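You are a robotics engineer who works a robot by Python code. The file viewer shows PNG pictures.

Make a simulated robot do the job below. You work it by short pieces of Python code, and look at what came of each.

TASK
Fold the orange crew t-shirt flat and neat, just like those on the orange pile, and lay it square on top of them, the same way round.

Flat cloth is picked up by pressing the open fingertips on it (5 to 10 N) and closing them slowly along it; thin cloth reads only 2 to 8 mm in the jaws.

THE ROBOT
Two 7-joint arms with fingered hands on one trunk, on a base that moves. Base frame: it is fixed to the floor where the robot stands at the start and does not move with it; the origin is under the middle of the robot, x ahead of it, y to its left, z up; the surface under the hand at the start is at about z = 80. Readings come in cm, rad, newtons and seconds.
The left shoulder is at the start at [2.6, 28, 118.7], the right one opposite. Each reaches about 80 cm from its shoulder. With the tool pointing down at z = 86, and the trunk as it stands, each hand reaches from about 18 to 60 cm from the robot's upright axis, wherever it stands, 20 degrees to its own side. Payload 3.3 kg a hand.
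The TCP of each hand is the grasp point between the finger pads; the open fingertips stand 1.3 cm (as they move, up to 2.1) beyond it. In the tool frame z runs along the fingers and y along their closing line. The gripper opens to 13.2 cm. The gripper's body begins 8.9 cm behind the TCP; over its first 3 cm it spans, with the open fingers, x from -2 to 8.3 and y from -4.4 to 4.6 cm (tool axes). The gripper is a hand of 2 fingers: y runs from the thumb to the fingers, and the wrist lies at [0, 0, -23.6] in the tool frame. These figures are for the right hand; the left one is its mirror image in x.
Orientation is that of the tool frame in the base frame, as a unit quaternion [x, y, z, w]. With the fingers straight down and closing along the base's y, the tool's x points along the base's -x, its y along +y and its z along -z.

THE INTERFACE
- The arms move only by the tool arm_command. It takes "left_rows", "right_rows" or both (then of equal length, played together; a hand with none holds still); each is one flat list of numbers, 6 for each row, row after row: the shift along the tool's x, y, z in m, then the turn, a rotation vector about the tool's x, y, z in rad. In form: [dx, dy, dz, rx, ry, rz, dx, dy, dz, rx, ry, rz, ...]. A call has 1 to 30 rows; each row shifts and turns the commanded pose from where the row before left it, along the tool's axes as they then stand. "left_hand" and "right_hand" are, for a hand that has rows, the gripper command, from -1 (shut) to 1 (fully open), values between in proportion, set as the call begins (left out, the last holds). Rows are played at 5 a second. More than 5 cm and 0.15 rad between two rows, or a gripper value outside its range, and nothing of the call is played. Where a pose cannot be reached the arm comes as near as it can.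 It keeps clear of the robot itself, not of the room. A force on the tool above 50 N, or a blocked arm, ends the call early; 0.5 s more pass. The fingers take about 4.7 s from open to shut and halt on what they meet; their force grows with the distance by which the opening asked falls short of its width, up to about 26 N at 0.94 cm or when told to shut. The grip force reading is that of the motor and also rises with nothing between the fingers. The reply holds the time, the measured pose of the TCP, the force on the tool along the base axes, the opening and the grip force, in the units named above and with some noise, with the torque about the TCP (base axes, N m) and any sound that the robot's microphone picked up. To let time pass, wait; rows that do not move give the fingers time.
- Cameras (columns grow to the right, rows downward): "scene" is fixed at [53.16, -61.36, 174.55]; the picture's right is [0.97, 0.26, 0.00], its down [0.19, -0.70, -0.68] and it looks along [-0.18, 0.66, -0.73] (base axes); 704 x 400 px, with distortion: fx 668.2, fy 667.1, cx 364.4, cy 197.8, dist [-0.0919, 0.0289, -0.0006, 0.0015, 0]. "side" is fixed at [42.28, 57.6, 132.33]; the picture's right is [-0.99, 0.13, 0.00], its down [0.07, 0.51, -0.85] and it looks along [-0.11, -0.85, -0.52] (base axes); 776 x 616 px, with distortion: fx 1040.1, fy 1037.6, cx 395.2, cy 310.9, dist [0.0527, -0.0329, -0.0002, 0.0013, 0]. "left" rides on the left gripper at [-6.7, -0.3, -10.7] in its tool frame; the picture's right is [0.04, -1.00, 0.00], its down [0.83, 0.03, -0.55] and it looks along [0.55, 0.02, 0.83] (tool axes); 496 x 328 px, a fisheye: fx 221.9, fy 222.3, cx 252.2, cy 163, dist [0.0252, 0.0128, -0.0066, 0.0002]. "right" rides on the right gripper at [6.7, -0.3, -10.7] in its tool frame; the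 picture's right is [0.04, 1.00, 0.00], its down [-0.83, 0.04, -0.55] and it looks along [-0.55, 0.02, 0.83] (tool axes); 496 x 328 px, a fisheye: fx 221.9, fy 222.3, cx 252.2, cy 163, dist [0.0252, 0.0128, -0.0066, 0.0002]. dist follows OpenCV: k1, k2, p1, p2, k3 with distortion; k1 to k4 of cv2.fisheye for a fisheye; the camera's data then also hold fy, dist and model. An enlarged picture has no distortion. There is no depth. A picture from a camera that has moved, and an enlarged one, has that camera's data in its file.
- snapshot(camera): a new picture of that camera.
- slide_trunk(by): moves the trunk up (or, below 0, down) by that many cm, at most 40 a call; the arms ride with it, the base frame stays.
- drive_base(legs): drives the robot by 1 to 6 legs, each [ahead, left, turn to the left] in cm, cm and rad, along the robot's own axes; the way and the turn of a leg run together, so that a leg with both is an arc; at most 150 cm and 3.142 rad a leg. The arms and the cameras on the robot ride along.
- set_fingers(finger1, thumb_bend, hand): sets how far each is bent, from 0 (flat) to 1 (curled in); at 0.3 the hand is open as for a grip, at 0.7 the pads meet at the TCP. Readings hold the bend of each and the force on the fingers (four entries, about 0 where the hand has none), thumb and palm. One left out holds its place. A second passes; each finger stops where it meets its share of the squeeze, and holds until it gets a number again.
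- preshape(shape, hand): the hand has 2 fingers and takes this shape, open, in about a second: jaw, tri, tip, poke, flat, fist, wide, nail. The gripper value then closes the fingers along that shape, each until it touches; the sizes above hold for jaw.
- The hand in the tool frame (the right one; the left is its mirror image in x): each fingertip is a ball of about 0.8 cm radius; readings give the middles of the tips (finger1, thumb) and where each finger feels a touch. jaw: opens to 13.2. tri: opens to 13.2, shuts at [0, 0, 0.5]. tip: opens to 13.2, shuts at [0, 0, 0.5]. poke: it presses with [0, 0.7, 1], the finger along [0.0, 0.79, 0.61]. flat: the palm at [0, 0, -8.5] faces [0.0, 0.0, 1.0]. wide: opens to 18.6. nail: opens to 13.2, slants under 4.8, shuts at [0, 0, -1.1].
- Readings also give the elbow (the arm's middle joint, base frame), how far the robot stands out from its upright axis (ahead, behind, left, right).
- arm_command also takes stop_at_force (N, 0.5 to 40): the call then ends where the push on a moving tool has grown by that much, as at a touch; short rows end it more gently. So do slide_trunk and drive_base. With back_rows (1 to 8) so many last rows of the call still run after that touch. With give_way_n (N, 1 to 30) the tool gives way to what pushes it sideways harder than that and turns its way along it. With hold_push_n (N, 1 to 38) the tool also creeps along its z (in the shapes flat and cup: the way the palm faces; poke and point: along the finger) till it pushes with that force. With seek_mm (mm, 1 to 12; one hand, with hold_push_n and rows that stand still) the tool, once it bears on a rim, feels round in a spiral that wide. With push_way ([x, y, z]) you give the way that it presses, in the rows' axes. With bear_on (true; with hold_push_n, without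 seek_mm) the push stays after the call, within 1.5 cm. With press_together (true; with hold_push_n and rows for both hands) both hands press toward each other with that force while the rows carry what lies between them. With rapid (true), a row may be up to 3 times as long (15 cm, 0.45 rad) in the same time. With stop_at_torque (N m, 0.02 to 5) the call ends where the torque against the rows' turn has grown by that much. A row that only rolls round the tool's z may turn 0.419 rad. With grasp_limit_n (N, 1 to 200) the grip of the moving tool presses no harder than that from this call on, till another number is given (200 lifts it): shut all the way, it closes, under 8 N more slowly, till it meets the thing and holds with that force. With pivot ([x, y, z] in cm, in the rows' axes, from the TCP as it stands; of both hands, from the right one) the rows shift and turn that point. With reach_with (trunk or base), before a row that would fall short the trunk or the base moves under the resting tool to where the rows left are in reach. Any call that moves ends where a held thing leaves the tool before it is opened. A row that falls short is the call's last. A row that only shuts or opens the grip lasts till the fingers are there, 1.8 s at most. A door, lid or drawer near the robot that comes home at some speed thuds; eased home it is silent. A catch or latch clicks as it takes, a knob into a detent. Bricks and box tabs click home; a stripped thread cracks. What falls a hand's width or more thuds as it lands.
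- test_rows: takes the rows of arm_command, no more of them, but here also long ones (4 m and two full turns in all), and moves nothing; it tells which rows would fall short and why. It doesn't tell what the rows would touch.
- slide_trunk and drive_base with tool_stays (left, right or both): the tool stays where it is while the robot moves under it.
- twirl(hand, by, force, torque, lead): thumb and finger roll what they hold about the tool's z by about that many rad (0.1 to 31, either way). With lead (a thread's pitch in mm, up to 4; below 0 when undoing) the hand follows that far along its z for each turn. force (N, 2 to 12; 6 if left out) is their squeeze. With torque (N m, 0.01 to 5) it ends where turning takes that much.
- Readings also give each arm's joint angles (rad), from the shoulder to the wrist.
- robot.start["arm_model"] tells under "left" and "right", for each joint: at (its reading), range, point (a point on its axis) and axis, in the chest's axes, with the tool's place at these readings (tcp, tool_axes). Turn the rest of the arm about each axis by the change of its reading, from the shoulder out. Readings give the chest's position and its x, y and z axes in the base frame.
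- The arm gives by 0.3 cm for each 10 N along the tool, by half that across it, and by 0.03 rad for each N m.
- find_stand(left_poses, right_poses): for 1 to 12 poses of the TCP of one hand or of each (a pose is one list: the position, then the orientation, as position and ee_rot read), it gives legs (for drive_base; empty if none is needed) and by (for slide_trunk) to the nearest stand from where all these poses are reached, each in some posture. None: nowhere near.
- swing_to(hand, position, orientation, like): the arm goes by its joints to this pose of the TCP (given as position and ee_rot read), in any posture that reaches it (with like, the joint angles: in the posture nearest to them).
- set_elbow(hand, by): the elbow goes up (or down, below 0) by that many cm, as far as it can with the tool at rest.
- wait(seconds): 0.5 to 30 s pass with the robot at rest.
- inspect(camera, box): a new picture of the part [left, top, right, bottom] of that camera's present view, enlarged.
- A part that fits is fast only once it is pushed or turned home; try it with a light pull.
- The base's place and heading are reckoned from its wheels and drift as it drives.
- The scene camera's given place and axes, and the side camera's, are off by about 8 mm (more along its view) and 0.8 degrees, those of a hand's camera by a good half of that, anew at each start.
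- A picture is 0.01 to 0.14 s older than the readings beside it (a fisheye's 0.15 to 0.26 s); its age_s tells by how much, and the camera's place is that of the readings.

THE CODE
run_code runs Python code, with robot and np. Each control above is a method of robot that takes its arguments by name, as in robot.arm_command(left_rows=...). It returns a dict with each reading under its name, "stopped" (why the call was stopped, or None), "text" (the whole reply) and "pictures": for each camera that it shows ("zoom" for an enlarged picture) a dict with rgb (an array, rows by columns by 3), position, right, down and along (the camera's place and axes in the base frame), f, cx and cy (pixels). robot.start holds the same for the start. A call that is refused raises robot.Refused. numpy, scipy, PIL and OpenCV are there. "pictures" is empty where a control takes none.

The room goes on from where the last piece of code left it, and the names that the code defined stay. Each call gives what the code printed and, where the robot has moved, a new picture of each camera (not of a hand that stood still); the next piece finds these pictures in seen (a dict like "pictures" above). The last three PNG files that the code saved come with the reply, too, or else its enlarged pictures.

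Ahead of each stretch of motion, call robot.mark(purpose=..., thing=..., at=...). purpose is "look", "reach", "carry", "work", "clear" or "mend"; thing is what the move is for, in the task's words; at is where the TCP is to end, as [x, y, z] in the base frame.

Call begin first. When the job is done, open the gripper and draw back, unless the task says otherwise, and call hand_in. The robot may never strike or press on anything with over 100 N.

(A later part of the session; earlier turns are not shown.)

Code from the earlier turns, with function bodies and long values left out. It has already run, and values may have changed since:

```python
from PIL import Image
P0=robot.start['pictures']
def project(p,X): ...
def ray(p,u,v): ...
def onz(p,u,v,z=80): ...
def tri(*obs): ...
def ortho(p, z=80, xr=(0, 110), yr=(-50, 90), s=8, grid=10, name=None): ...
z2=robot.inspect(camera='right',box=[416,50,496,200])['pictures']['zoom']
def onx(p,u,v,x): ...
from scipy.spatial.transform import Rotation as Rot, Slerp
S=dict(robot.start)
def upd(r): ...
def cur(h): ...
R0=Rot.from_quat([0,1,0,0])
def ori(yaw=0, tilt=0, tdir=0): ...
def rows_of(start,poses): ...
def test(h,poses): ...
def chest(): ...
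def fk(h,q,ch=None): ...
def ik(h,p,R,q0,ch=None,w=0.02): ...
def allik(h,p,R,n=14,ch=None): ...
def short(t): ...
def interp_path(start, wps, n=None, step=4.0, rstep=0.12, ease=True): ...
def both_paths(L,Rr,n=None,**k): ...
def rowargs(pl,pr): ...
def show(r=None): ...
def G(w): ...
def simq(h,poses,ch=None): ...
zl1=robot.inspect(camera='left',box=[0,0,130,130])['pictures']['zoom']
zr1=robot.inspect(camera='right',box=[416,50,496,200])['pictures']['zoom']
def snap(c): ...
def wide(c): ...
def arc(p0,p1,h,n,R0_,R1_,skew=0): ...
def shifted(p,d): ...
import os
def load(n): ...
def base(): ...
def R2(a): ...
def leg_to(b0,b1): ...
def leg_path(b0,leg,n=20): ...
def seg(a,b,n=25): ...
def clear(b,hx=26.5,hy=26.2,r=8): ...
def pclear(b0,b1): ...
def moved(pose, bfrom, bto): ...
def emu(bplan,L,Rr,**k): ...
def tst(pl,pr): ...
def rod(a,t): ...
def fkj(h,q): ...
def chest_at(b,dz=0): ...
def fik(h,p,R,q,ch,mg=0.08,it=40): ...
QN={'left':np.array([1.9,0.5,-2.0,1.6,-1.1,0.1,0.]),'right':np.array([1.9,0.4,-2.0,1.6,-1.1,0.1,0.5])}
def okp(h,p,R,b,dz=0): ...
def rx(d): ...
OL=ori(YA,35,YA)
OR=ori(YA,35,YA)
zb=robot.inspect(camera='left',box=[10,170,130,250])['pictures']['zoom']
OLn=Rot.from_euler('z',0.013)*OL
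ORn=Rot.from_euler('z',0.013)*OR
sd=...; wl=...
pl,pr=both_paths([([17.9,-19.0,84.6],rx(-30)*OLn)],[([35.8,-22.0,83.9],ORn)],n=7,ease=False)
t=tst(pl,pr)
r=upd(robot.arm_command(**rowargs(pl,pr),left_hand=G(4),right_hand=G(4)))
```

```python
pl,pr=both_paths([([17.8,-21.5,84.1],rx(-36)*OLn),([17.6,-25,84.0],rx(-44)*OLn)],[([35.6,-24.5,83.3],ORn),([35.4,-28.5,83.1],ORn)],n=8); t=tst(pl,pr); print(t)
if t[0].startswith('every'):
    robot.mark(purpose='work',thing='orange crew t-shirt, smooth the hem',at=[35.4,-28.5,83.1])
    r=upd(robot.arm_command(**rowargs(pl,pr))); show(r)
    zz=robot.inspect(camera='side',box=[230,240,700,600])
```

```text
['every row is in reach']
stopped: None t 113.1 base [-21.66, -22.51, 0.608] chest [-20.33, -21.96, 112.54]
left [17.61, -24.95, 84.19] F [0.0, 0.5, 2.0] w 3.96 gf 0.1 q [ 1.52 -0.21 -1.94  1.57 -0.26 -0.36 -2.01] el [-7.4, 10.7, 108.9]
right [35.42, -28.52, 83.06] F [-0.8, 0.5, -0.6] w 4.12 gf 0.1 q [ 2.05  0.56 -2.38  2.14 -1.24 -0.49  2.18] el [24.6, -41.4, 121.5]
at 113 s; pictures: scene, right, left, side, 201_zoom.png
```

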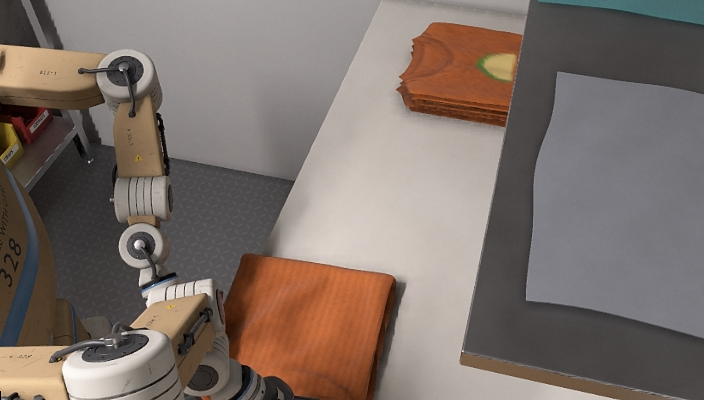

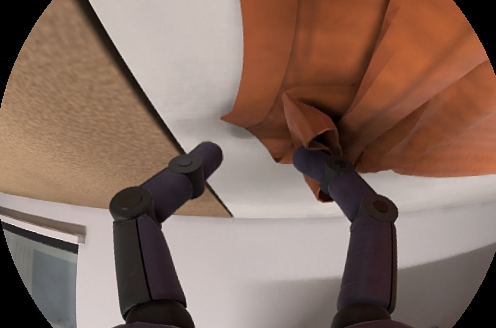

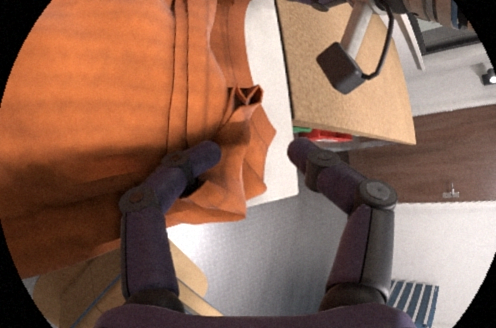

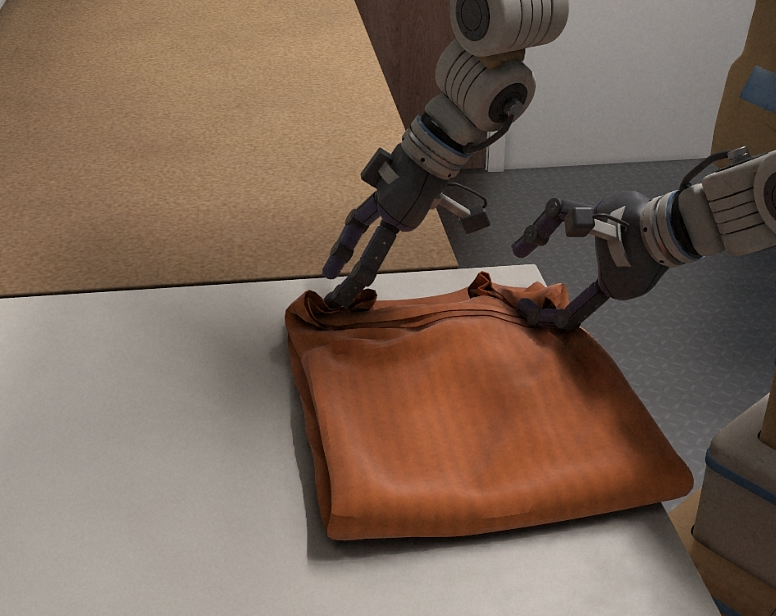

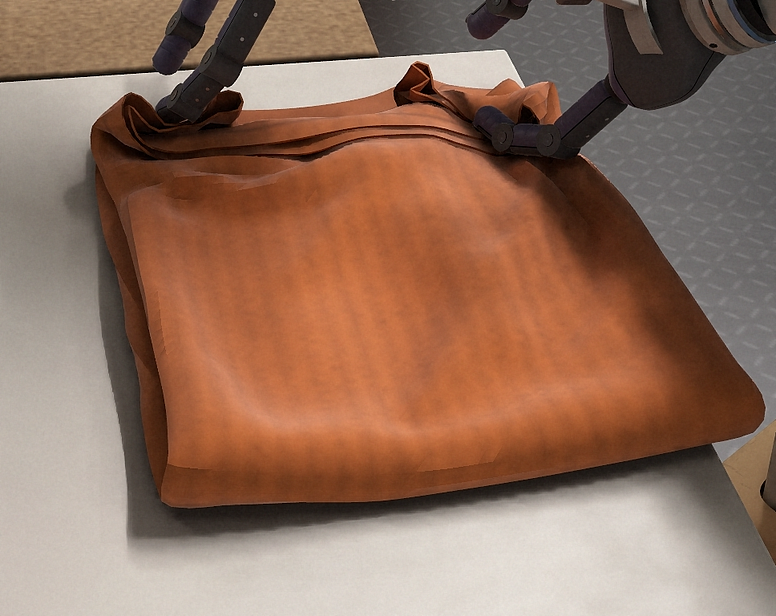

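```python
robot.mark(purpose='clear',thing='orange crew t-shirt, hem',at=[35.4,-26,92])
pl,pr=both_paths([([17.6,-24.3,88],rx(-42)*OLn),([18,-19,93],rx(-28)*OLn)],[([35.4,-27.8,87],ORn),([35,-25,92],ORn)],n=8); t=tst(pl,pr); print(t)
if t[0].startswith('every'):
    r=upd(robot.arm_command(**rowargs(pl,pr))); show(r)
    wl=wide('left'); ortho(wl,z=81.3,xr=(5,55),yr=(-40,15),s=16,grid=5,name='a.png')
    sd=snap('side'); ortho(sd,z=81.3,xr=(5,55),yr=(-40,15),s=16,grid=5,name='b.png')
    Image.fromarray(robot.inspect(camera='side',box=[230,240,720,600])['pictures']['zoom']['rgb']).save('c.png')
```

```text
['every row is in reach']
stopped: None t 115.3 base [-21.66, -22.51, 0.608] chest [-20.34, -21.97, 112.64]
left [17.93, -19.03, 92.93] F [0.0, -0.7, -0.4] w 4.12 gf 0.1 q [ 1.89 -0.17 -1.76  1.69 -0.67 -0.24 -1.79] el [-8.3, 11.3, 119.7]
right [34.99, -25.01, 91.99] F [-0.6, 0.5, -1.0] w 4.12 gf 0.1 q [ 2.27  0.48 -2.25  2.12 -1.34 -0.2   2.18] el [21.9, -40.6, 127.4]
at 115 s; pictures: scene, right, left, side, a.png, b.png, c.png
```

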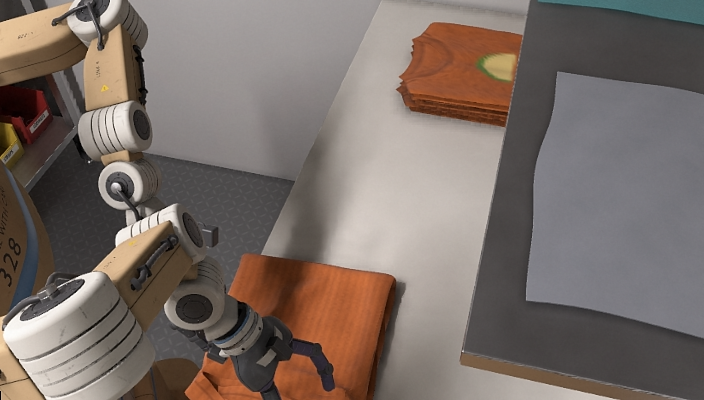

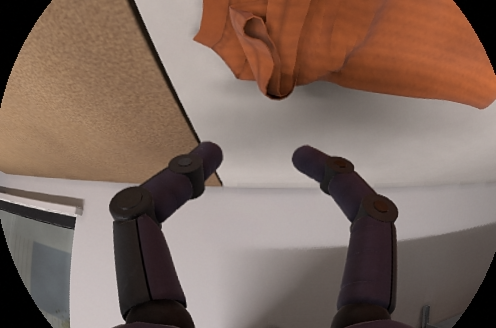

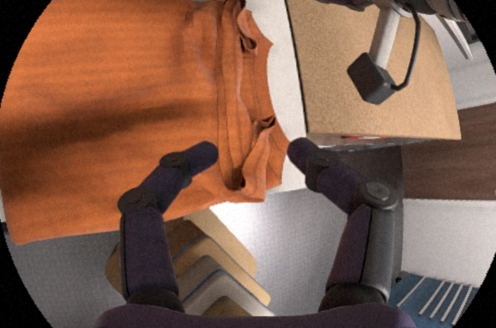

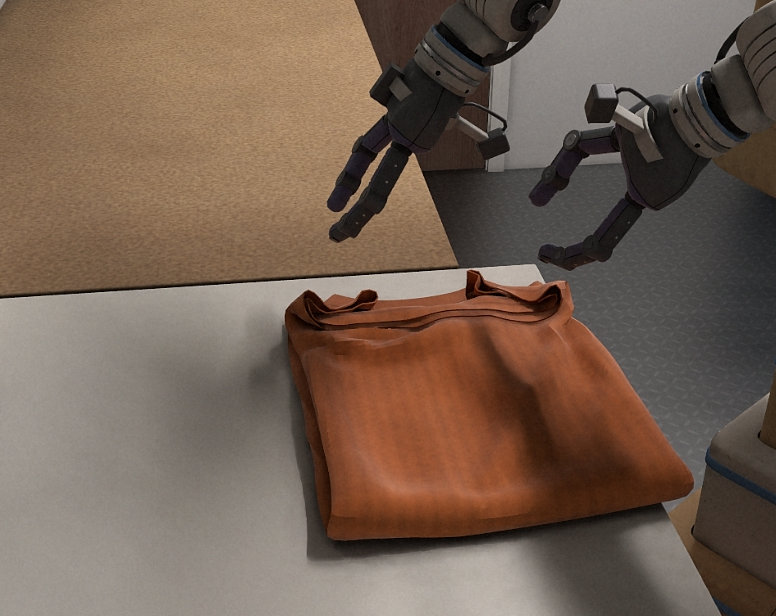

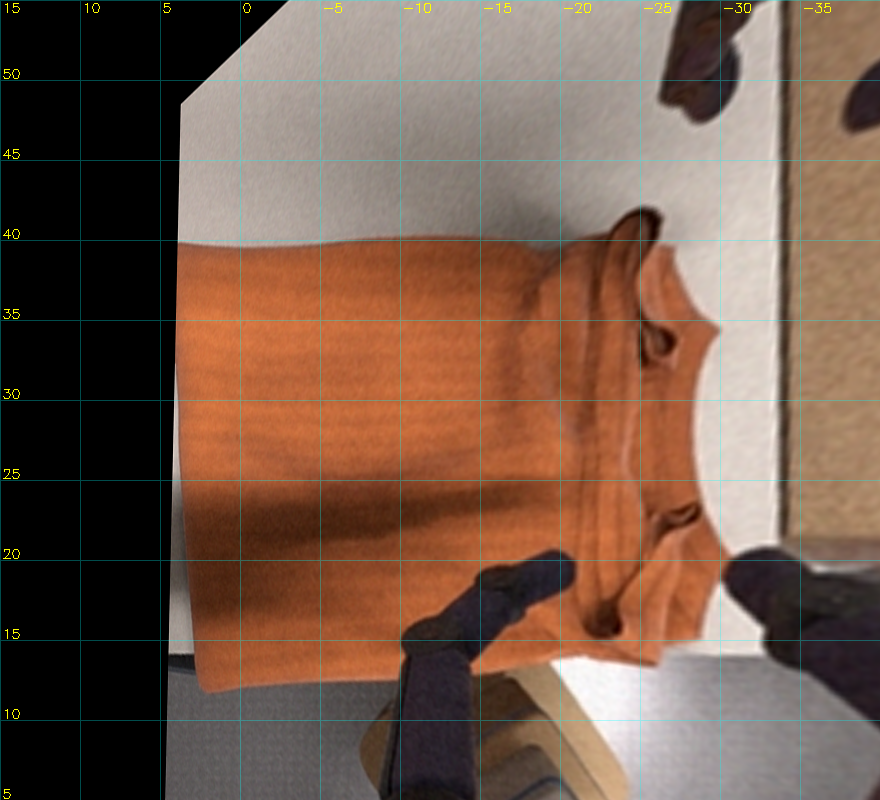

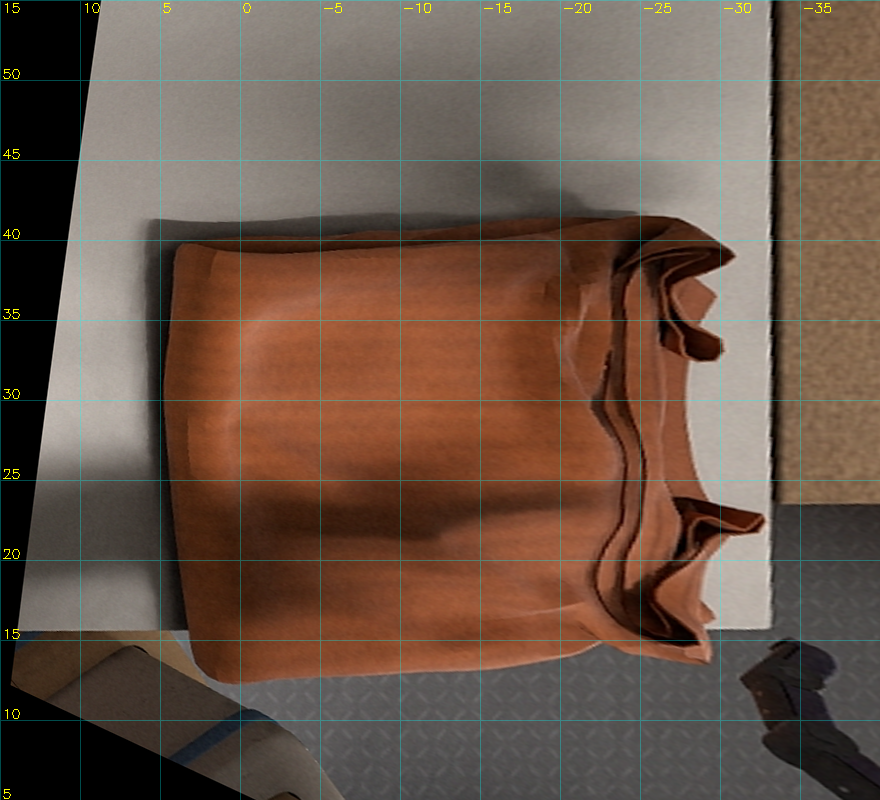

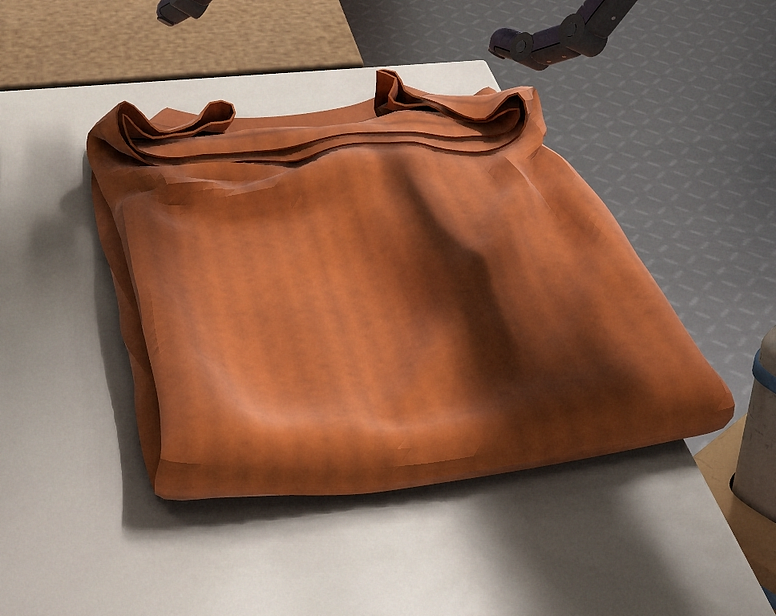

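```python
def ry(d): return Rot.from_euler('y',d,degrees=True)
def rz(d): return Rot.from_euler('z',d,degrees=True)
def pick(tw,al,be): # twist about z, lean toward the packet (-y), lean outward (+x)
    return rz(tw)*ry(-be)*rx(-al)*R0
print(pick(0,20,0).apply([0,0,1]),pick(0,0,20).apply([0,0,1]))
def margin(h,p,R,b,dz=0):
    q,n,ps=fik(h,p,R,QN[h],chest_at(b,dz)); return q,n,ps
res=[]
for th in (-35,-25,-15,-5):
  for xb in (-22,-18,-14,-10):
    for yb in (4,8,12,16):
      b=[xb,yb,np.radians(th)]; c=clear(b)
      if min(c.values())<2.5: continue
      for be in (0,15):
        qL,nL,pL=margin('left',[34.3,2.5,82.5],pick(3,20,be),b)
        qR,nR,pR=margin('right',[16,1.5,82.5],pick(3,20,be),b)
        if nL<.3 and nR<.3:
            w=R2(-b[2])@(pR[5][:2]-np.array(b[:2]))
            res.append((th,xb,yb,be,qL.round(1).tolist(),qR.round(1).tolist(),w.round(0).tolist()))
for r_ in res: print(r_)
```

```text
[ 0.         -0.34202014 -0.93969262] [ 0.34202014  0.         -0.93969262]
at 115 s; pictures: none, as the robot has not moved
```

```python
res=[]
for th in (-30,-20,-10,0):
  for xb in (-22,-18,-14,-10):
    for yb in (0,5,10,14):
      b=[xb,yb,np.radians(th)]; c=clear(b)
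      if min(c.values())<2.5: continue
      ok={}
      for h,p in(('left',[34.3,2.5,82.5]),('right',[16,1.5,82.5])):
        ok[h]=[(al,be) for al in (20,10,0) for be in (-12,0,15) if margin(h,p,pick(3,al,be),b)[1]<.3]
      if ok['left'] and ok['right']: print(th,xb,yb,ok)
```

```text
-30 -18 14 {'left': [(20, -12), (20, 0), (20, 15), (10, -12), (10, 0), (10, 15), (0, 0), (0, 15)], 'right': [(0, 15)]}
-30 -14 14 {'left': [(20, -12), (20, 0), (20, 15), (10, -12), (10, 0), (10, 15), (0, -12), (0, 0), (0, 15)], 'right': [(0, 15)]}
-20 -22 10 {'left': [(20, -12), (20, 0), (20, 15), (10, 0), (10, 15), (0, 15)], 'right': [(0, 15)]}
-20 -22 14 {'left': [(20, 0), (20, 15), (10, 15)], 'right': [(0, 15)]}
-20 -18 10 {'left': [(20, -12), (20, 0), (20, 15), (10, -12), (10, 0), (10, 15), (0, 0), (0, 15)], 'right': [(0, 15)]}
-20 -18 14 {'left': [(20, -12), (20, 0), (20, 15), (10, 0), (10, 15)], 'right': [(0, 0), (0, 15)]}
-20 -14 10 {'left': [(20, -12), (20, 0), (20, 15), (10, -12), (10, 0), (10, 15), (0, 0), (0, 15)], 'right': [(0, 15)]}
-20 -14 14 {'left': [(20, -12), (20, 0), (20, 15), (10, -12), (10, 0), (10, 15), (0, 15)], 'right': [(0, 0), (0, 15)]}
-20 -10 10 {'left': [(20, -12), (20, 0), (20, 15), (10, -12), (10, 0), (10, 15), (0, -12), (0, 0), (0, 15)], 'right': [(0, 0), (0, 15)]}
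-10 -22 5 {'left': [(20, 0), (20, 15), (10, 15)], 'right': [(0, 15)]}
-10 -22 10 {'left': [(20, 15)], 'right': [(0, 0), (0, 15)]}
-10 -22 14 {'left': [(20, 15)], 'right': [(10, 0), (10, 15), (0, -12), (0, 0), (0, 15)]}
-10 -18 5 {'left': [(20, -12), (20, 0), (20, 15), (10, 0), (10, 15), (0, 15)], 'right': [(0, 15)]}
-10 -18 10 {'left': [(20, 0), (20, 15), (10, 15)], 'right': [(0, -12), (0, 0), (0, 15)]}
-10 -14 5 {'left': [(20, -12), (20, 0), (20, 15), (10, -12), (10, 0), (10, 15), (0, 0), (0, 15)], 'right': [(0, 0)]}
-10 -14 10 {'left': [(20, -12), (20, 0), (20, 15), (10, 0), (10, 15)], 'right': [(0, -12), (0, 0), (0, 15)]}
-10 -10 5 {'left': [(20, -12), (20, 0), (20, 15), (10, -12), (10, 0), (10, 15), (0, 0), (0, 15)], 'right': [(0, 0)]}
-10 -10 10 {'left': [(20, -12), (20, 0), (20, 15), (10, -12), (10, 0), (10, 15)], 'right': [(0, -12), (0, 0), (0, 15)]}
0 -22 0 {'left': [(20, 15), (10, 15)], 'right': [(0, 15)]}
0 -22 5 {'left': [(20, 15)], 'right': [(0, -12), (0, 0), (0, 15)]}
0 -18 0 {'left': [(20, 0), (20, 15), (10, 15)], 'right': [(0, 0)]}
0 -18 5 {'left': [(20, 15)], 'right': [(0, -12), (0, 0), (0, 15)]}
0 -14 0 {'left': [(20, -12), (20, 0), (20, 15), (10, 0), (10, 15), (0, 15)], 'right': [(0, 0)]}
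0 -14 5 {'left': [(20, 0), (20, 15), (10, 15)], 'right': [(0, -12), (0, 0), (0, 15)]}
0 -14 10 {'left': [(20, 15)], 'right': [(10, -12), (10, 0), (10, 15), (0, -12), (0, 0), (0, 15)]}
0 -10 0 {'left': [(20, -12), (20, 0), (20, 15), (10, -12), (10, 0), (10, 15), (0, 0), (0, 15)], 'right': [(0, -12), (0, 0)]}
0 -10 5 {'left': [(20, -12), (20, 0), (20, 15), (10, 0), (10, 15)], 'right': [(0, -12), (0, 0), (0, 15)]}
at 115 s; pictures: none, as the robot has not moved
```

```python
fs=sorted(os.listdir('pics')); sf=[f for f in fs if f.endswith('scene.json')]; print(sf[-14:])
def incam_robot(p,b,dz):
    q=dict(p); Rm=Rot.from_euler('z',-b[2]).as_matrix()
    q['position']=Rm@(np.array(p['position'])-[b[0],b[1],dz])
    for k in('right','down','along'): q[k]=Rm@np.array(p[k])
    return q
s1=incam_robot(P0['scene'],[0.11,-0.1,0],0); s2=incam_robot(P0['scene'],[-18.85,15.36,0.595],-6.07); s3=incam_robot(P0['scene'],[-0.98,4.31,0.003],-6.07)
print(tri((s1,135,306),(s2,166,217)))
for yy in(-17,-19,-21):
    o,d=ray(s1,135,306); print((o+d*(yy-o[1])/d[1]).round(1)); o,d=ray(s2,166,217); print((o+d*(yy-o[1])/d[1]).round(1)); o,d=ray(s2,57,228); print((o+d*(yy-o[1])/d[1]).round(1))
# pile corners from the hand-camera views nearest to it
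cand=[f[:-5] for f in fs if f.endswith('.json') and ('left' in f or 'right' in f or 'zoom' in f) and 164<=int(f[:3])<=181]
for c in cand: d=load(c); print(c,d['position'],d['f'])
```

```text
['146_scene.json', '152_scene.json', '155_scene.json', '159_scene.json', '164_scene.json', '168_scene.json', '173_scene.json', '178_scene.json', '182_scene.json', '185_scene.json', '193_scene.json', '198_scene.json', '202_scene.json', '208_scene.json']
(array([  8.25446607, -19.28238471,  94.60799584]), [1.22, 1.22])
[  6.  -17.   92.5]
[  8.6 -17.   90.7]
[ -9.6 -17.   94.5]
[  8.1 -19.   96.2]
[  8.8 -19.   92.8]
[ -9.  -19.   96.5]
[ 10.2 -21.   99.9]
[  9.  -21.   94.9]
[ -8.4 -21.   98.5]
164_left [ 42.9   -2.73 100.34] 221.9
164_right [48.05 -6.51 93.  ] 221.9
166_zoom [ 21.58  34.46 100.31] 115.6
167_right [27.96 34.28 93.  ] 221.9
168_left [ 21.58  34.46 100.31] 221.9
168_right [27.96 34.28 93.  ] 221.9
173_left [21.31 35.33 94.21] 221.9
173_right [28.54 35.22 86.72] 221.9
175_zoom [21.32 35.33 94.11] 553.4
176_zoom [28.5  35.21 86.6 ] 626.0
177_zoom [ 53.16 -61.36 174.55] 2928.1
178_left [21.32 35.33 94.11] 221.9
178_right [28.5  35.21 86.6 ] 221.9
181_zoom [ 53.16 -61.36 174.55] 1094.8
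at 115 s; pictures: none, as the robot has not moved
```

```python
l182=load('182_left'); r182=load('182_right'); w166=load('166_zoom'); print(l182['position'],r182['position'])
kw=dict(xr=(20,70),yr=(40,85),s=12,grid=5)
for zt,nm in((84.5,'a.png'),):
    ims=[ortho(p,z=zt,**kw) for p in (w166,l182,r182,zr1,zl1,z2)]
    Image.fromarray(np.vstack([np.hstack(ims[:3]),np.hstack(ims[3:])])).save(nm)
```

```text
[ 20.96  31.5  111.28] [ 27.95  27.62 104.36]
at 115 s; pictures: a.png
```

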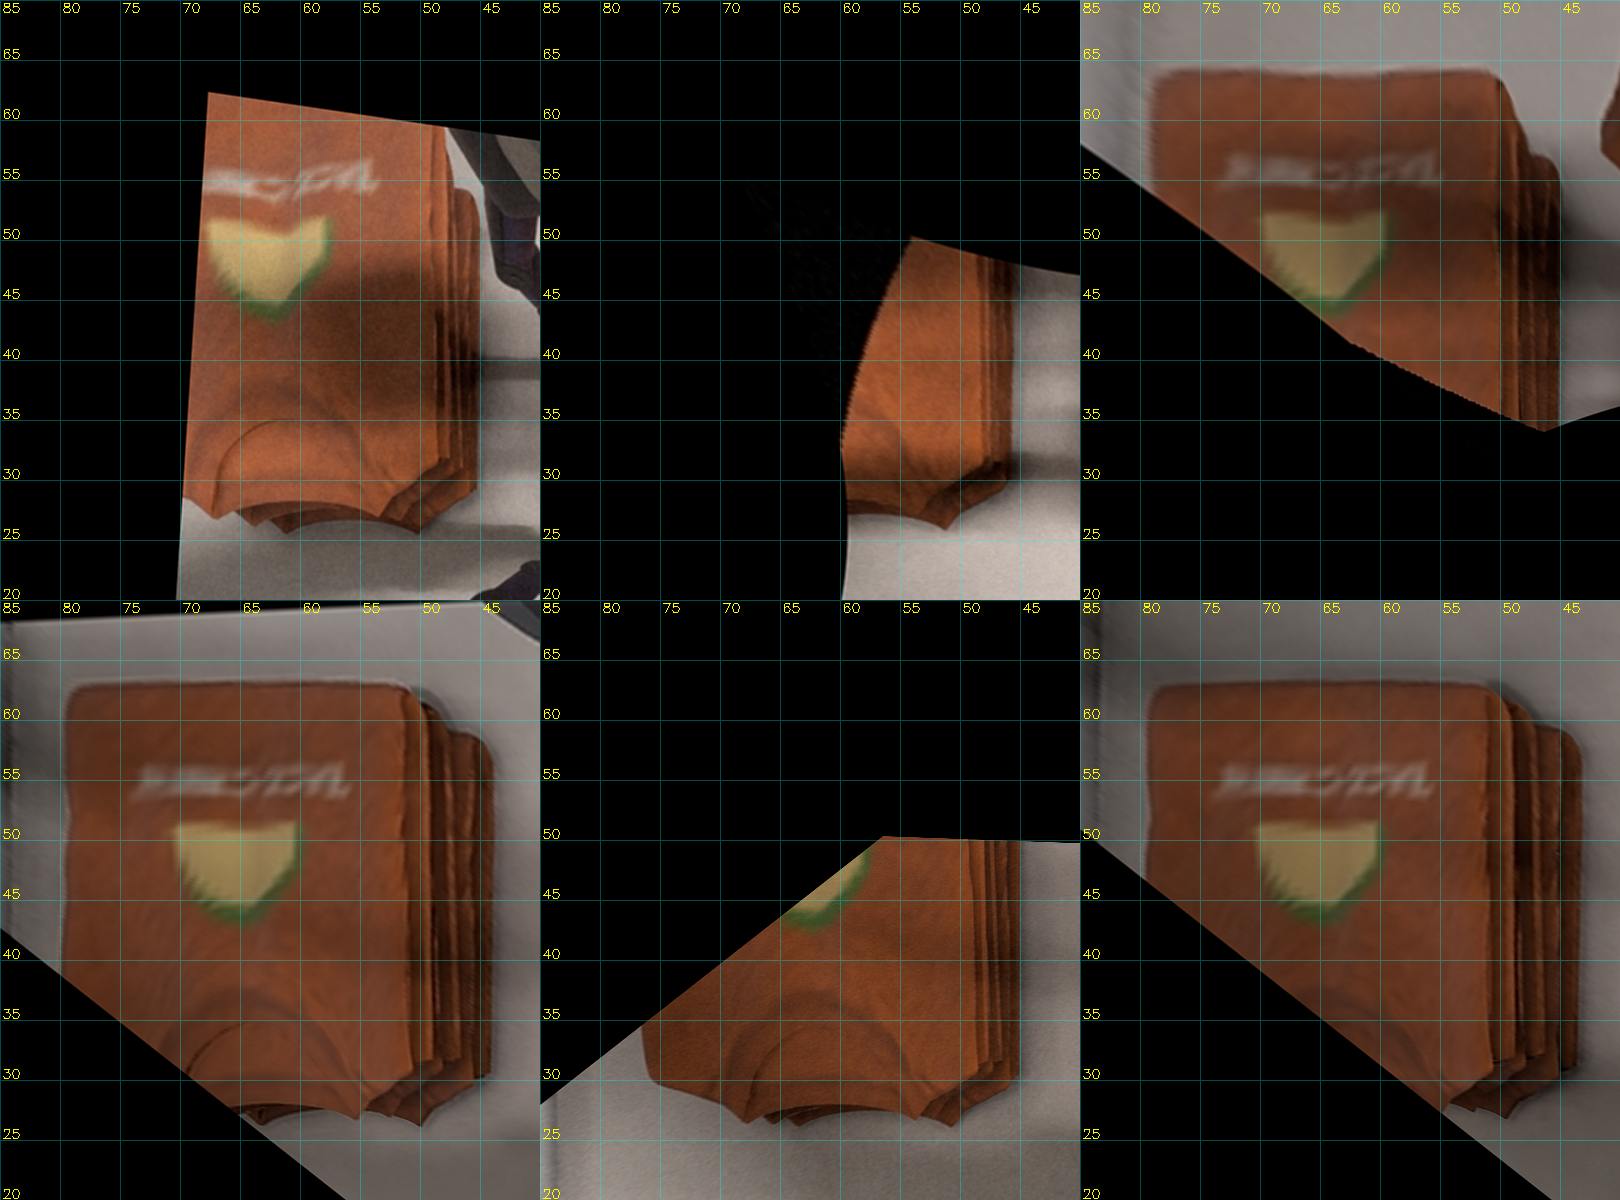

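```python
def fin(al,be,tw=0): return rz(90+tw)*pick(0,al,be)
def maxy(xb,th,mg=2.2):
    y=14
    while clear([xb,y,th])['bin']<mg: y-=0.25
    return y
for th in (38,44,50,56):
    t=np.radians(th); xb=-1; b=[xb,maxy(xb,t),t]; out=[]
    for h,y,oo in(('left',70.5,[(25,35),(35,35),(45,30)]),('right',52.5,[(10,45),(20,50),(20,58)])):
        for al,be in oo:
            xs=[x for x in range(28,56,2) if okp(h,[x,y,90],fin(al,be),b)]
            out.append((h[0],al,be,(min(xs),max(xs)) if xs else None))
    print(th,b[:2],out)
for th in (-25,-15,-5):
  for xb in (-28,-24):
    t=np.radians(th); y=24
    while clear([xb,y,t])['bin']<2.5: y-=0.5
    b=[xb,y,t]; ok={}
    for h,p in(('left',[34.3,2.5,82.5]),('right',[16,1.5,82.5])):
        ok[h]=[(al,be) for al in (25,15,5) for be in (25,35,45) if okp(h,p,pick(3,al,be),b)]
    print(th,xb,y,ok)
```

```text
38 [-1, 3.0] [('l', 25, 35, (28, 38)), ('l', 35, 35, (28, 42)), ('l', 45, 30, (28, 44)), ('r', 10, 45, None), ('r', 20, 50, None), ('r', 20, 58, None)]
44 [-1, 3.25] [('l', 25, 35, (28, 34)), ('l', 35, 35, (28, 38)), ('l', 45, 30, (28, 40)), ('r', 10, 45, (34, 44)), ('r', 20, 50, (34, 50)), ('r', 20, 58, (28, 54))]
50 [-1, 4.0] [('l', 25, 35, (28, 32)), ('l', 35, 35, (28, 36)), ('l', 45, 30, (28, 36)), ('r', 10, 45, (28, 54)), ('r', 20, 50, (28, 54)), ('r', 20, 58, (28, 54))]
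56 [-1, 5.75] [('l', 25, 35, (28, 30)), ('l', 35, 35, (28, 32)), ('l', 45, 30, (28, 34)), ('r', 10, 45, (28, 54)), ('r', 20, 50, (28, 54)), ('r', 20, 58, (28, 54))]
-25 -28 21.0 {'left': [(25, 25), (25, 35), (25, 45), (15, 25), (15, 35), (15, 45), (5, 45)], 'right': [(15, 35), (15, 45), (5, 25), (5, 35), (5, 45)]}
-25 -24 19.0 {'left': [(25, 25), (25, 35), (25, 45), (15, 25), (15, 35), (15, 45), (5, 35), (5, 45)], 'right': [(5, 25), (5, 35), (5, 45)]}
-15 -28 18.0 {'left': [(25, 25), (25, 35), (25, 45), (15, 35), (15, 45)], 'right': [(15, 25), (15, 35), (15, 45), (5, 25), (5, 35), (5, 45)]}
-15 -24 16.0 {'left': [(25, 25), (25, 35), (25, 45), (15, 25), (15, 35), (15, 45), (5, 35), (5, 45)], 'right': [(15, 25), (5, 25), (5, 35), (5, 45)]}
-5 -28 16.5 {'left': [(25, 45)], 'right': [(15, 25), (15, 35), (5, 25), (5, 35), (5, 45)]}
-5 -24 13.0 {'left': [(25, 25), (25, 35), (25, 45), (15, 35), (15, 45)], 'right': [(15, 25), (5, 25), (5, 35)]}
at 115 s; pictures: none, as the robot has not moved
```

```python
B3=np.array([-27,17.0,np.radians(-17)]); B4=np.array([-1.2,3.0,np.radians(41.5)])
print(clear(B3),clear(B4),pclear(base(),B3),pclear(B3,B4+[-34,0,0]),pclear(B4+[-34,0,0],B4))
PL=pick(3,22,35); PR=pick(3,14,35); b=base()
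preL=moved(([34.3,3.5,91],PL),B3,b); preR=moved(([16,2.5,91],PR),B3,b)
segL=[[preL],[moved(([34.3,2.5,82.6],PL),B3,b)],[moved(([34,3,95],PL),B3,b),moved(([33,8,118],pick(3,25,42)),B3,b)],[moved(([42,68.5,94],fin(36,35)),B4,b)],[moved(([42,68.5,88.5],fin(36,35)),B4,b)]]
segR=[[preR],[moved(([16,1.5,82.6],PR),B3,b)],[moved(([15.7,2,95],PR),B3,b),moved(([14.7,7,118],pick(3,10,42)),B3,b)],[moved(([42,50.2,94],fin(16,50)),B4,b)],[moved(([42,50.2,88.5],fin(16,50)),B4,b)]]
pl=[];pr=[];sl=cur('left');sr=cur('right')
for wl_,wr_,n in zip(segL,segR,(9,3,7,9,2)):
    pl+=interp_path(sl,wl_,n=n,ease=False); pr+=interp_path(sr,wr_,n=n,ease=False); sl=pl[-1]; sr=pr[-1]
print(tst(pl,pr))
for h,pp in(('left',pl),('right',pr)):
    qs=simq(h,pp); print(h,[(qs[i][0].round(1).tolist(),round(float(qs[i][1]),1)) for i in(8,11,18,27,29)])
```

```text
{'bin': 3.4224202088744846, 'leg': 31.213503173160504} {'bin': 2.49378580312713, 'leg': 10.373417148315522} {'bin': 3.4, 'leg': 4.0} {'bin': 3.4, 'leg': 30.6} {'bin': 2.5, 'leg': 10.4}
["right hand would fall short: row 9 (row 9: the arm would meet the robot's body; short by 3.2 cm and 0.087 rad; another posture of the arm reaches the last pose; with reach_with the robot looks for a place from which the rows are i"]
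left [([1.9, 0.0, -2.0, 1.1, -0.9, -0.2, -1.7], 0.0), ([1.7, -0.0, -2.1, 1.0, -0.7, -0.2, -1.8], 0.0), ([2.4, 0.1, -1.8, 1.1, -1.2, 0.2, -1.9], 0.0), ([1.7, -0.1, -2.5, 0.3, -0.5, 0.4, -1.5], 0.0), ([1.6, -0.1, -2.5, 0.2, -0.4, 0.3, -1.5], 0.3)]
right [([2.2, -0.3, -2.0, 1.7, -1.2, -0.1, 1.7], 0.0), ([2.0, -0.3, -2.2, 1.6, -1.1, -0.3, 1.7], 0.0), ([2.7, -0.2, -1.7, 1.3, -1.4, 0.4, 1.3], 0.0), ([1.9, -0.2, -2.2, 1.0, -0.5, -0.1, 0.7], 0.0), ([1.8, -0.3, -2.3, 0.9, -0.4, -0.1, 0.7], 0.0)]
at 115 s; pictures: scene, side
```

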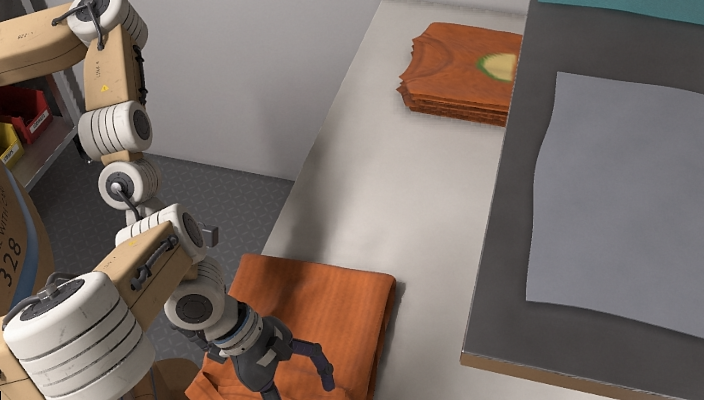

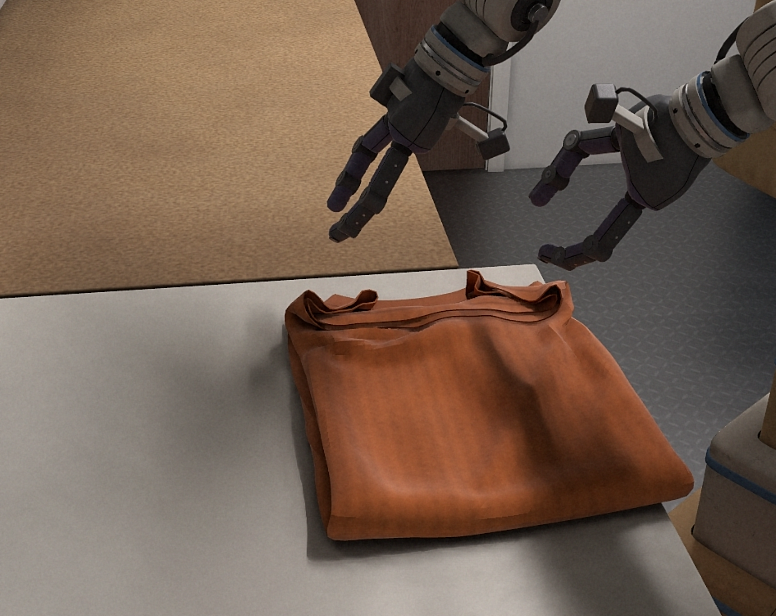

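```python
B3=np.array([-27,17.5,np.radians(-17)]); b=base()
preL=moved(([34.3,3.5,90],PL),B3,b); preR=moved(([16,1.5,89],pick(3,9,35)),B3,b)
pl,pr=both_paths([preL],[preR]); t=tst(pl,pr); print(len(pl),t,pclear(b,B3))
if t[0].startswith('every'):
    robot.mark(purpose='reach',thing='folded orange t-shirt, fold edge',at=[34.3,2.5,82.6])
    r=upd(robot.arm_command(**rowargs(pl,pr),left_hand=G(3.6),right_hand=G(3.6))); show(r)
    r=upd(robot.drive_base(legs=[leg_to(base(),B3)])); show(r)
    wl=wide('left'); ortho(wl,z=81.5,xr=(5,50),yr=(-35,15),s=18,grid=5,name='a.png')
    ortho(snap('right'),z=81.5,xr=(5,50),yr=(-20,15),s=18,grid=5,name='b.png')
```

```text
13 ['every row is in reach'] {'bin': 3.0, 'leg': 4.0}
stopped: None t 119.0 base [-21.66, -22.51, 0.608] chest [-20.38, -21.76, 112.56]
left [27.05, 17.19, 89.99] F [0.1, -0.5, 0.0] w 3.52 gf 0.1 q [ 1.86  0.02 -1.99  1.15 -0.84 -0.18 -1.72] el [-10.4, 16.7, 118.3]
right [17.4, 1.38, 88.99] F [-0.4, 1.0, -1.0] w 3.53 gf 0.1 q [ 2.12 -0.17 -2.04  1.79 -1.12 -0.24  1.65] el [13.5, -23.4, 124.9]
stopped: None t 122.0 base [-27.3, 17.11, -0.274] chest [-25.42, 16.58, 112.56]
left [34.72, 4.38, 90.05] F [-0.3, -0.5, 0.0] w 3.52 gf 0.1 q [ 1.86  0.01 -1.99  1.14 -0.85 -0.18 -1.72] el [10.6, 33.0, 118.4]
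right [16.39, 1.93, 88.98] F [0.5, 1.0, -0.8] w 3.53 gf 0.0 q [ 2.12 -0.17 -2.03  1.79 -1.12 -0.24  1.65] el [-5.2, -10.7, 124.9]
at 122 s; pictures: scene, right, left, side, a.png, b.png
```

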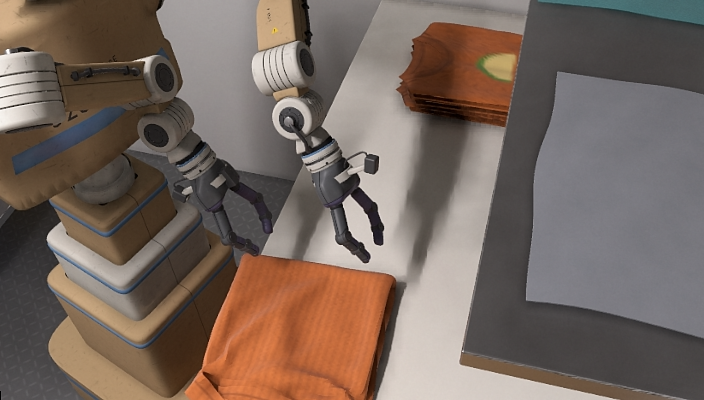

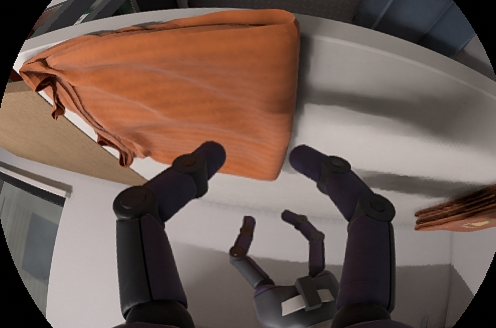

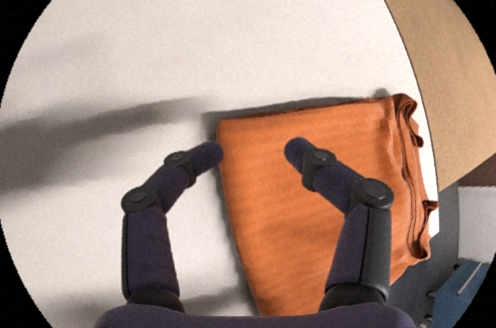

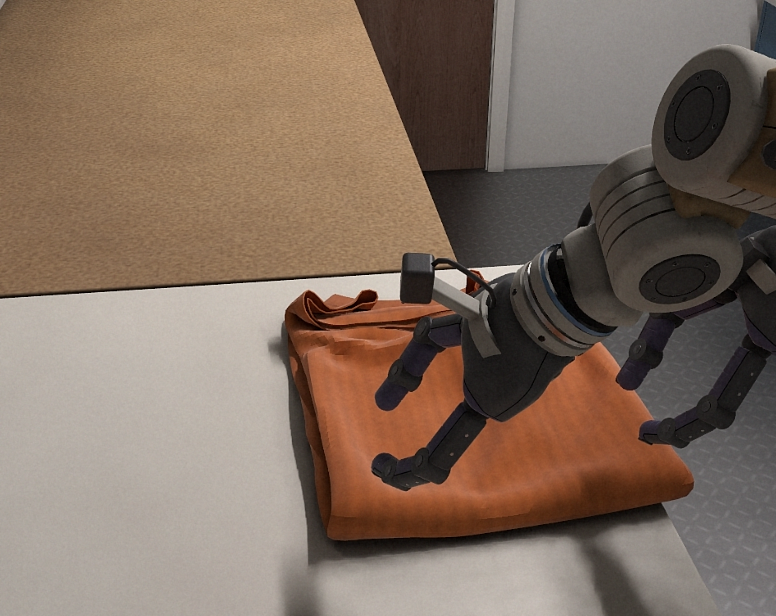

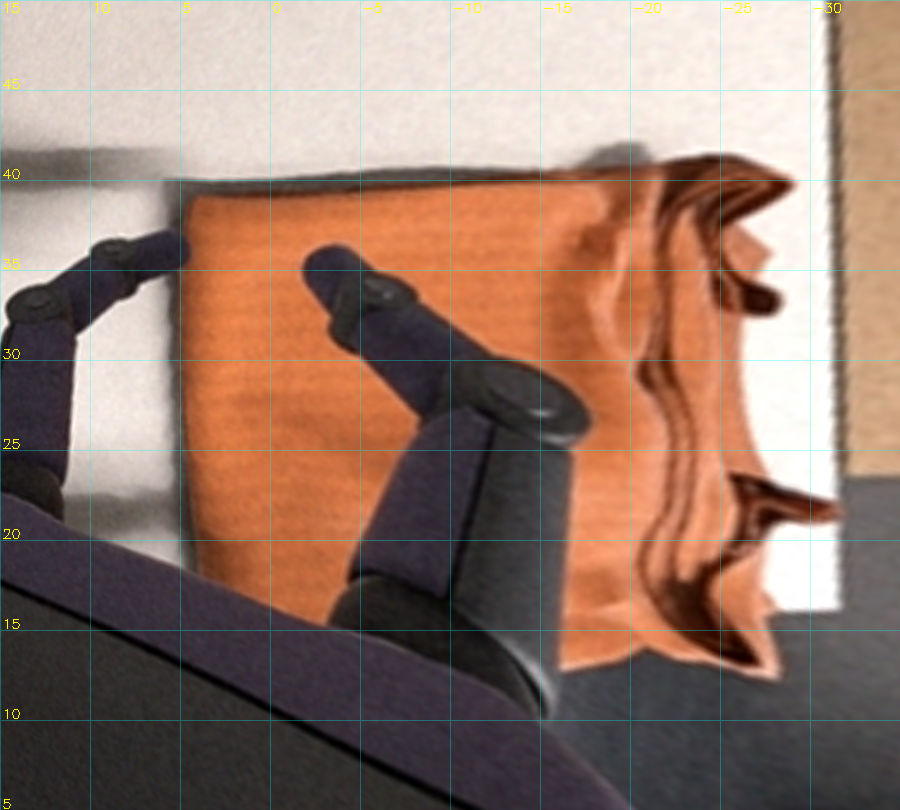

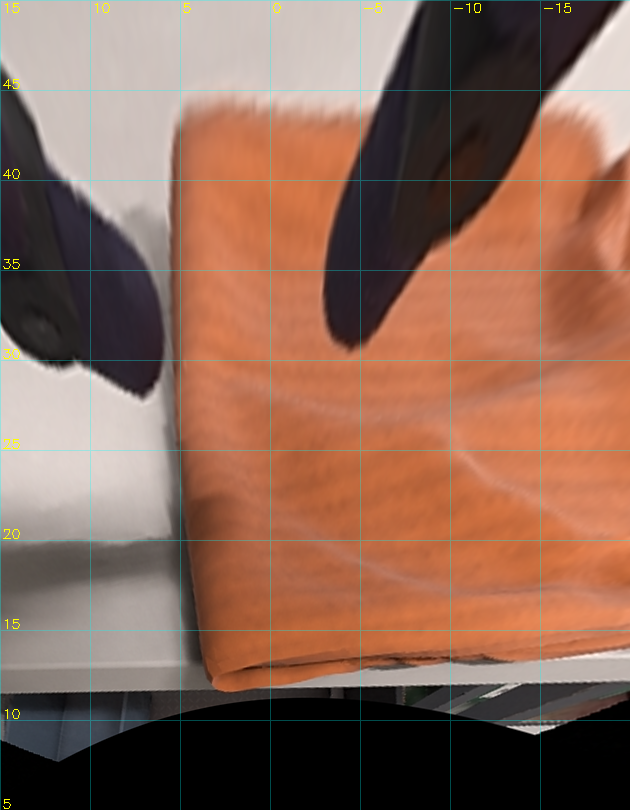

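```python
pl,pr=both_paths([([34.15,3.8,85],PL),([34.15,3.4,82.1],PL)],[([16.0,2.6,85],PR),([16.0,2.4,82.15],PR)],n=9); t=tst(pl,pr); print(t)
if t[0].startswith('every'):
    r=upd(robot.arm_command(**rowargs(pl,pr),stop_at_force=4)); show(r)
    zz=robot.inspect(camera='side',box=[290,400,730,600]); zz=robot.inspect(camera='right',box=[170,80,350,220]); zz=robot.inspect(camera='left',box=[160,80,340,220])
```

```text
['every row is in reach']
stopped: None t 126.2 base [-27.3, 17.1, -0.274] chest [-25.42, 16.57, 112.51]
left [34.13, 3.37, 82.15] F [-0.3, -0.6, 0.8] w 3.52 gf 0.1 q [ 1.69 -0.04 -2.07  1.06 -0.7  -0.25 -1.78] el [10.7, 31.6, 113.2]
right [16.04, 2.38, 82.17] F [0.3, 1.0, -0.6] w 3.53 gf 0.1 q [ 1.84 -0.29 -2.03  1.62 -1.31 -0.41  1.68] el [-3.0, -8.0, 117.2]
at 126 s; pictures: scene, right, left, side, 219_zoom.png, 220_zoom.png, 221_zoom.png
```

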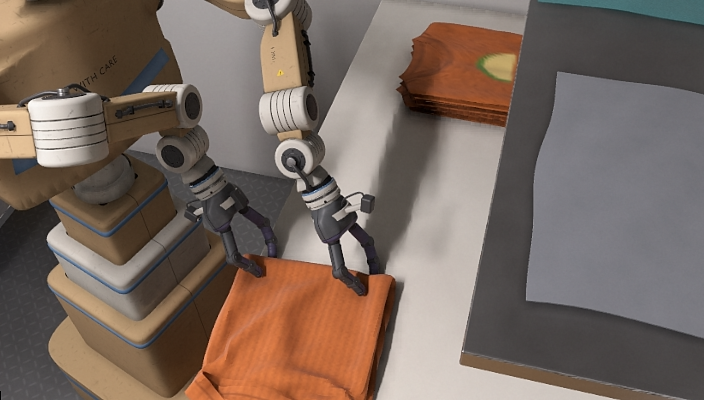

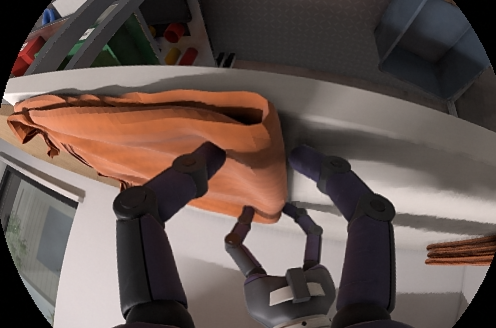

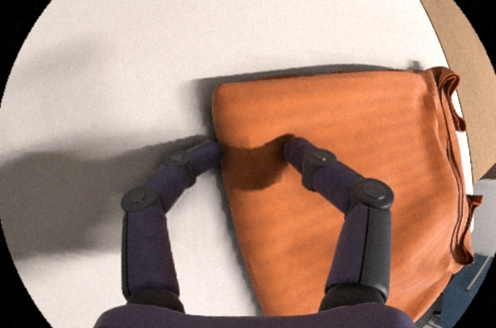

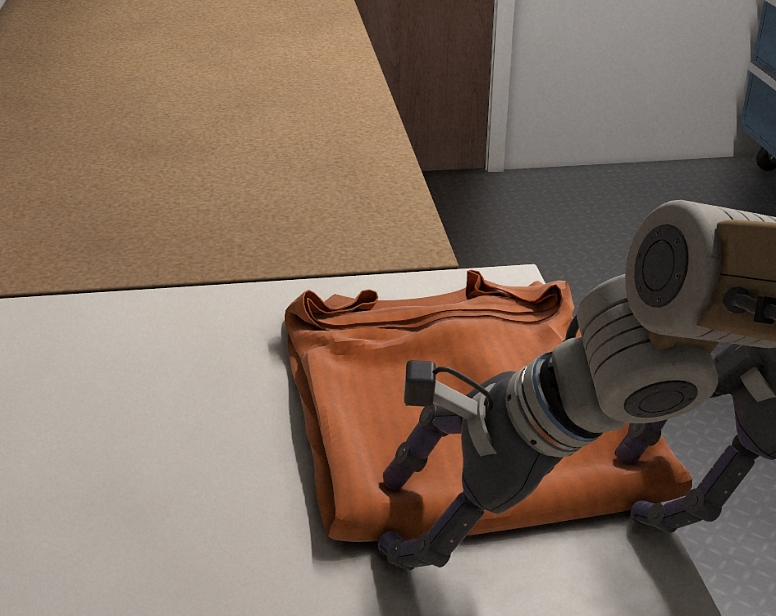

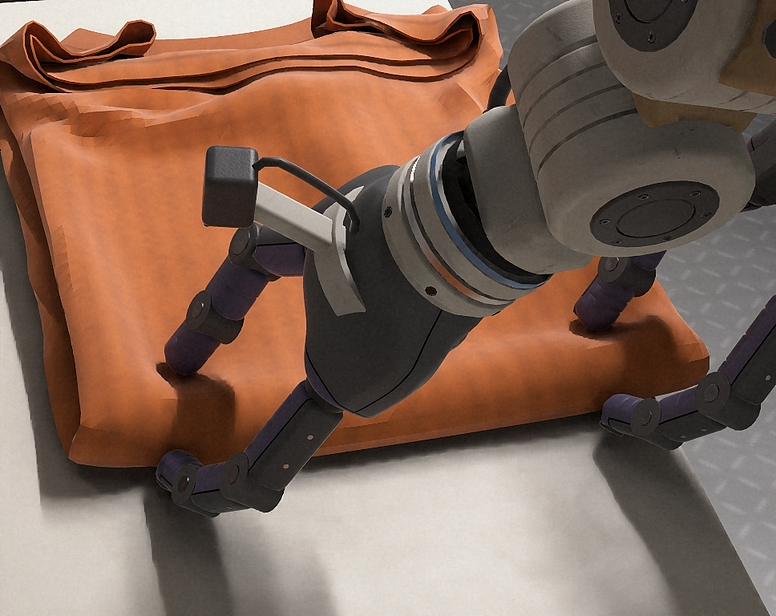

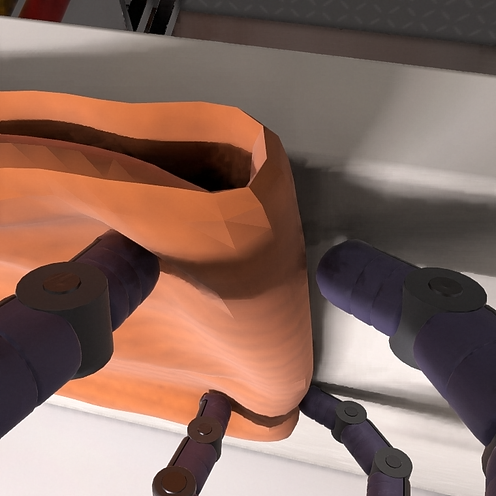

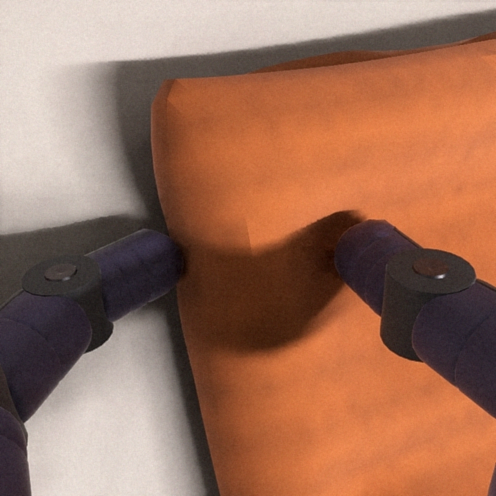

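```python
robot.mark(purpose='work',thing='folded orange t-shirt, pinch the fold edge',at=[34.15,3.1,82.0])
pl,pr=both_paths([([34.13,3.1,82.1],PL)],[([16.0,2.0,81.95],PR)],n=8,ease=False)
r=upd(robot.arm_command(**rowargs(pl,pr),left_hand=-1,right_hand=-1)); show(r)
r=upd(robot.wait(seconds=0.8)); show(r); print(S['left_fingertips'],S['right_fingertips'])
zz=robot.inspect(camera='side',box=[290,400,730,600]); zz=robot.inspect(camera='right',box=[170,80,350,220]); zz=robot.inspect(camera='left',box=[160,80,340,220])
```

```text
stopped: None t 129.7 base [-27.3, 17.1, -0.274] chest [-25.47, 16.59, 112.51]
left [34.11, 3.14, 82.13] F [-0.8, 0.1, 2.1] w 0.21 gf 25.9 q [ 1.69 -0.05 -2.07  1.04 -0.7  -0.25 -1.78] el [10.5, 31.3, 113.1]
right [15.97, 2.1, 82.09] F [0.3, 1.6, 2.4] w 0.18 gf 26.0 q [ 1.84 -0.28 -2.04  1.62 -1.3  -0.42  1.68] el [-3.0, -8.3, 117.2]
stopped: None t 131.0 base [-27.3, 17.1, -0.274] chest [-25.48, 16.59, 112.51]
left [34.11, 3.13, 82.13] F [-0.7, 0.1, 2.1] w 0.21 gf 26.0 q [ 1.69 -0.05 -2.07  1.04 -0.7  -0.25 -1.78] el [10.5, 31.3, 113.1]
right [15.97, 2.09, 82.09] F [0.4, 1.6, 2.4] w 0.18 gf 25.9 q [ 1.84 -0.28 -2.04  1.62 -1.3  -0.42  1.68] el [-3.0, -8.3, 117.2]
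[[0.02, 1.0, 0.49], [0.01, -0.87, 0.5]] [[-0.01, 0.97, 0.55], [-0.01, -0.94, 0.49]]
at 133 s; pictures: scene, right, left, side, 225_zoom.png, 226_zoom.png, 227_zoom.png
```

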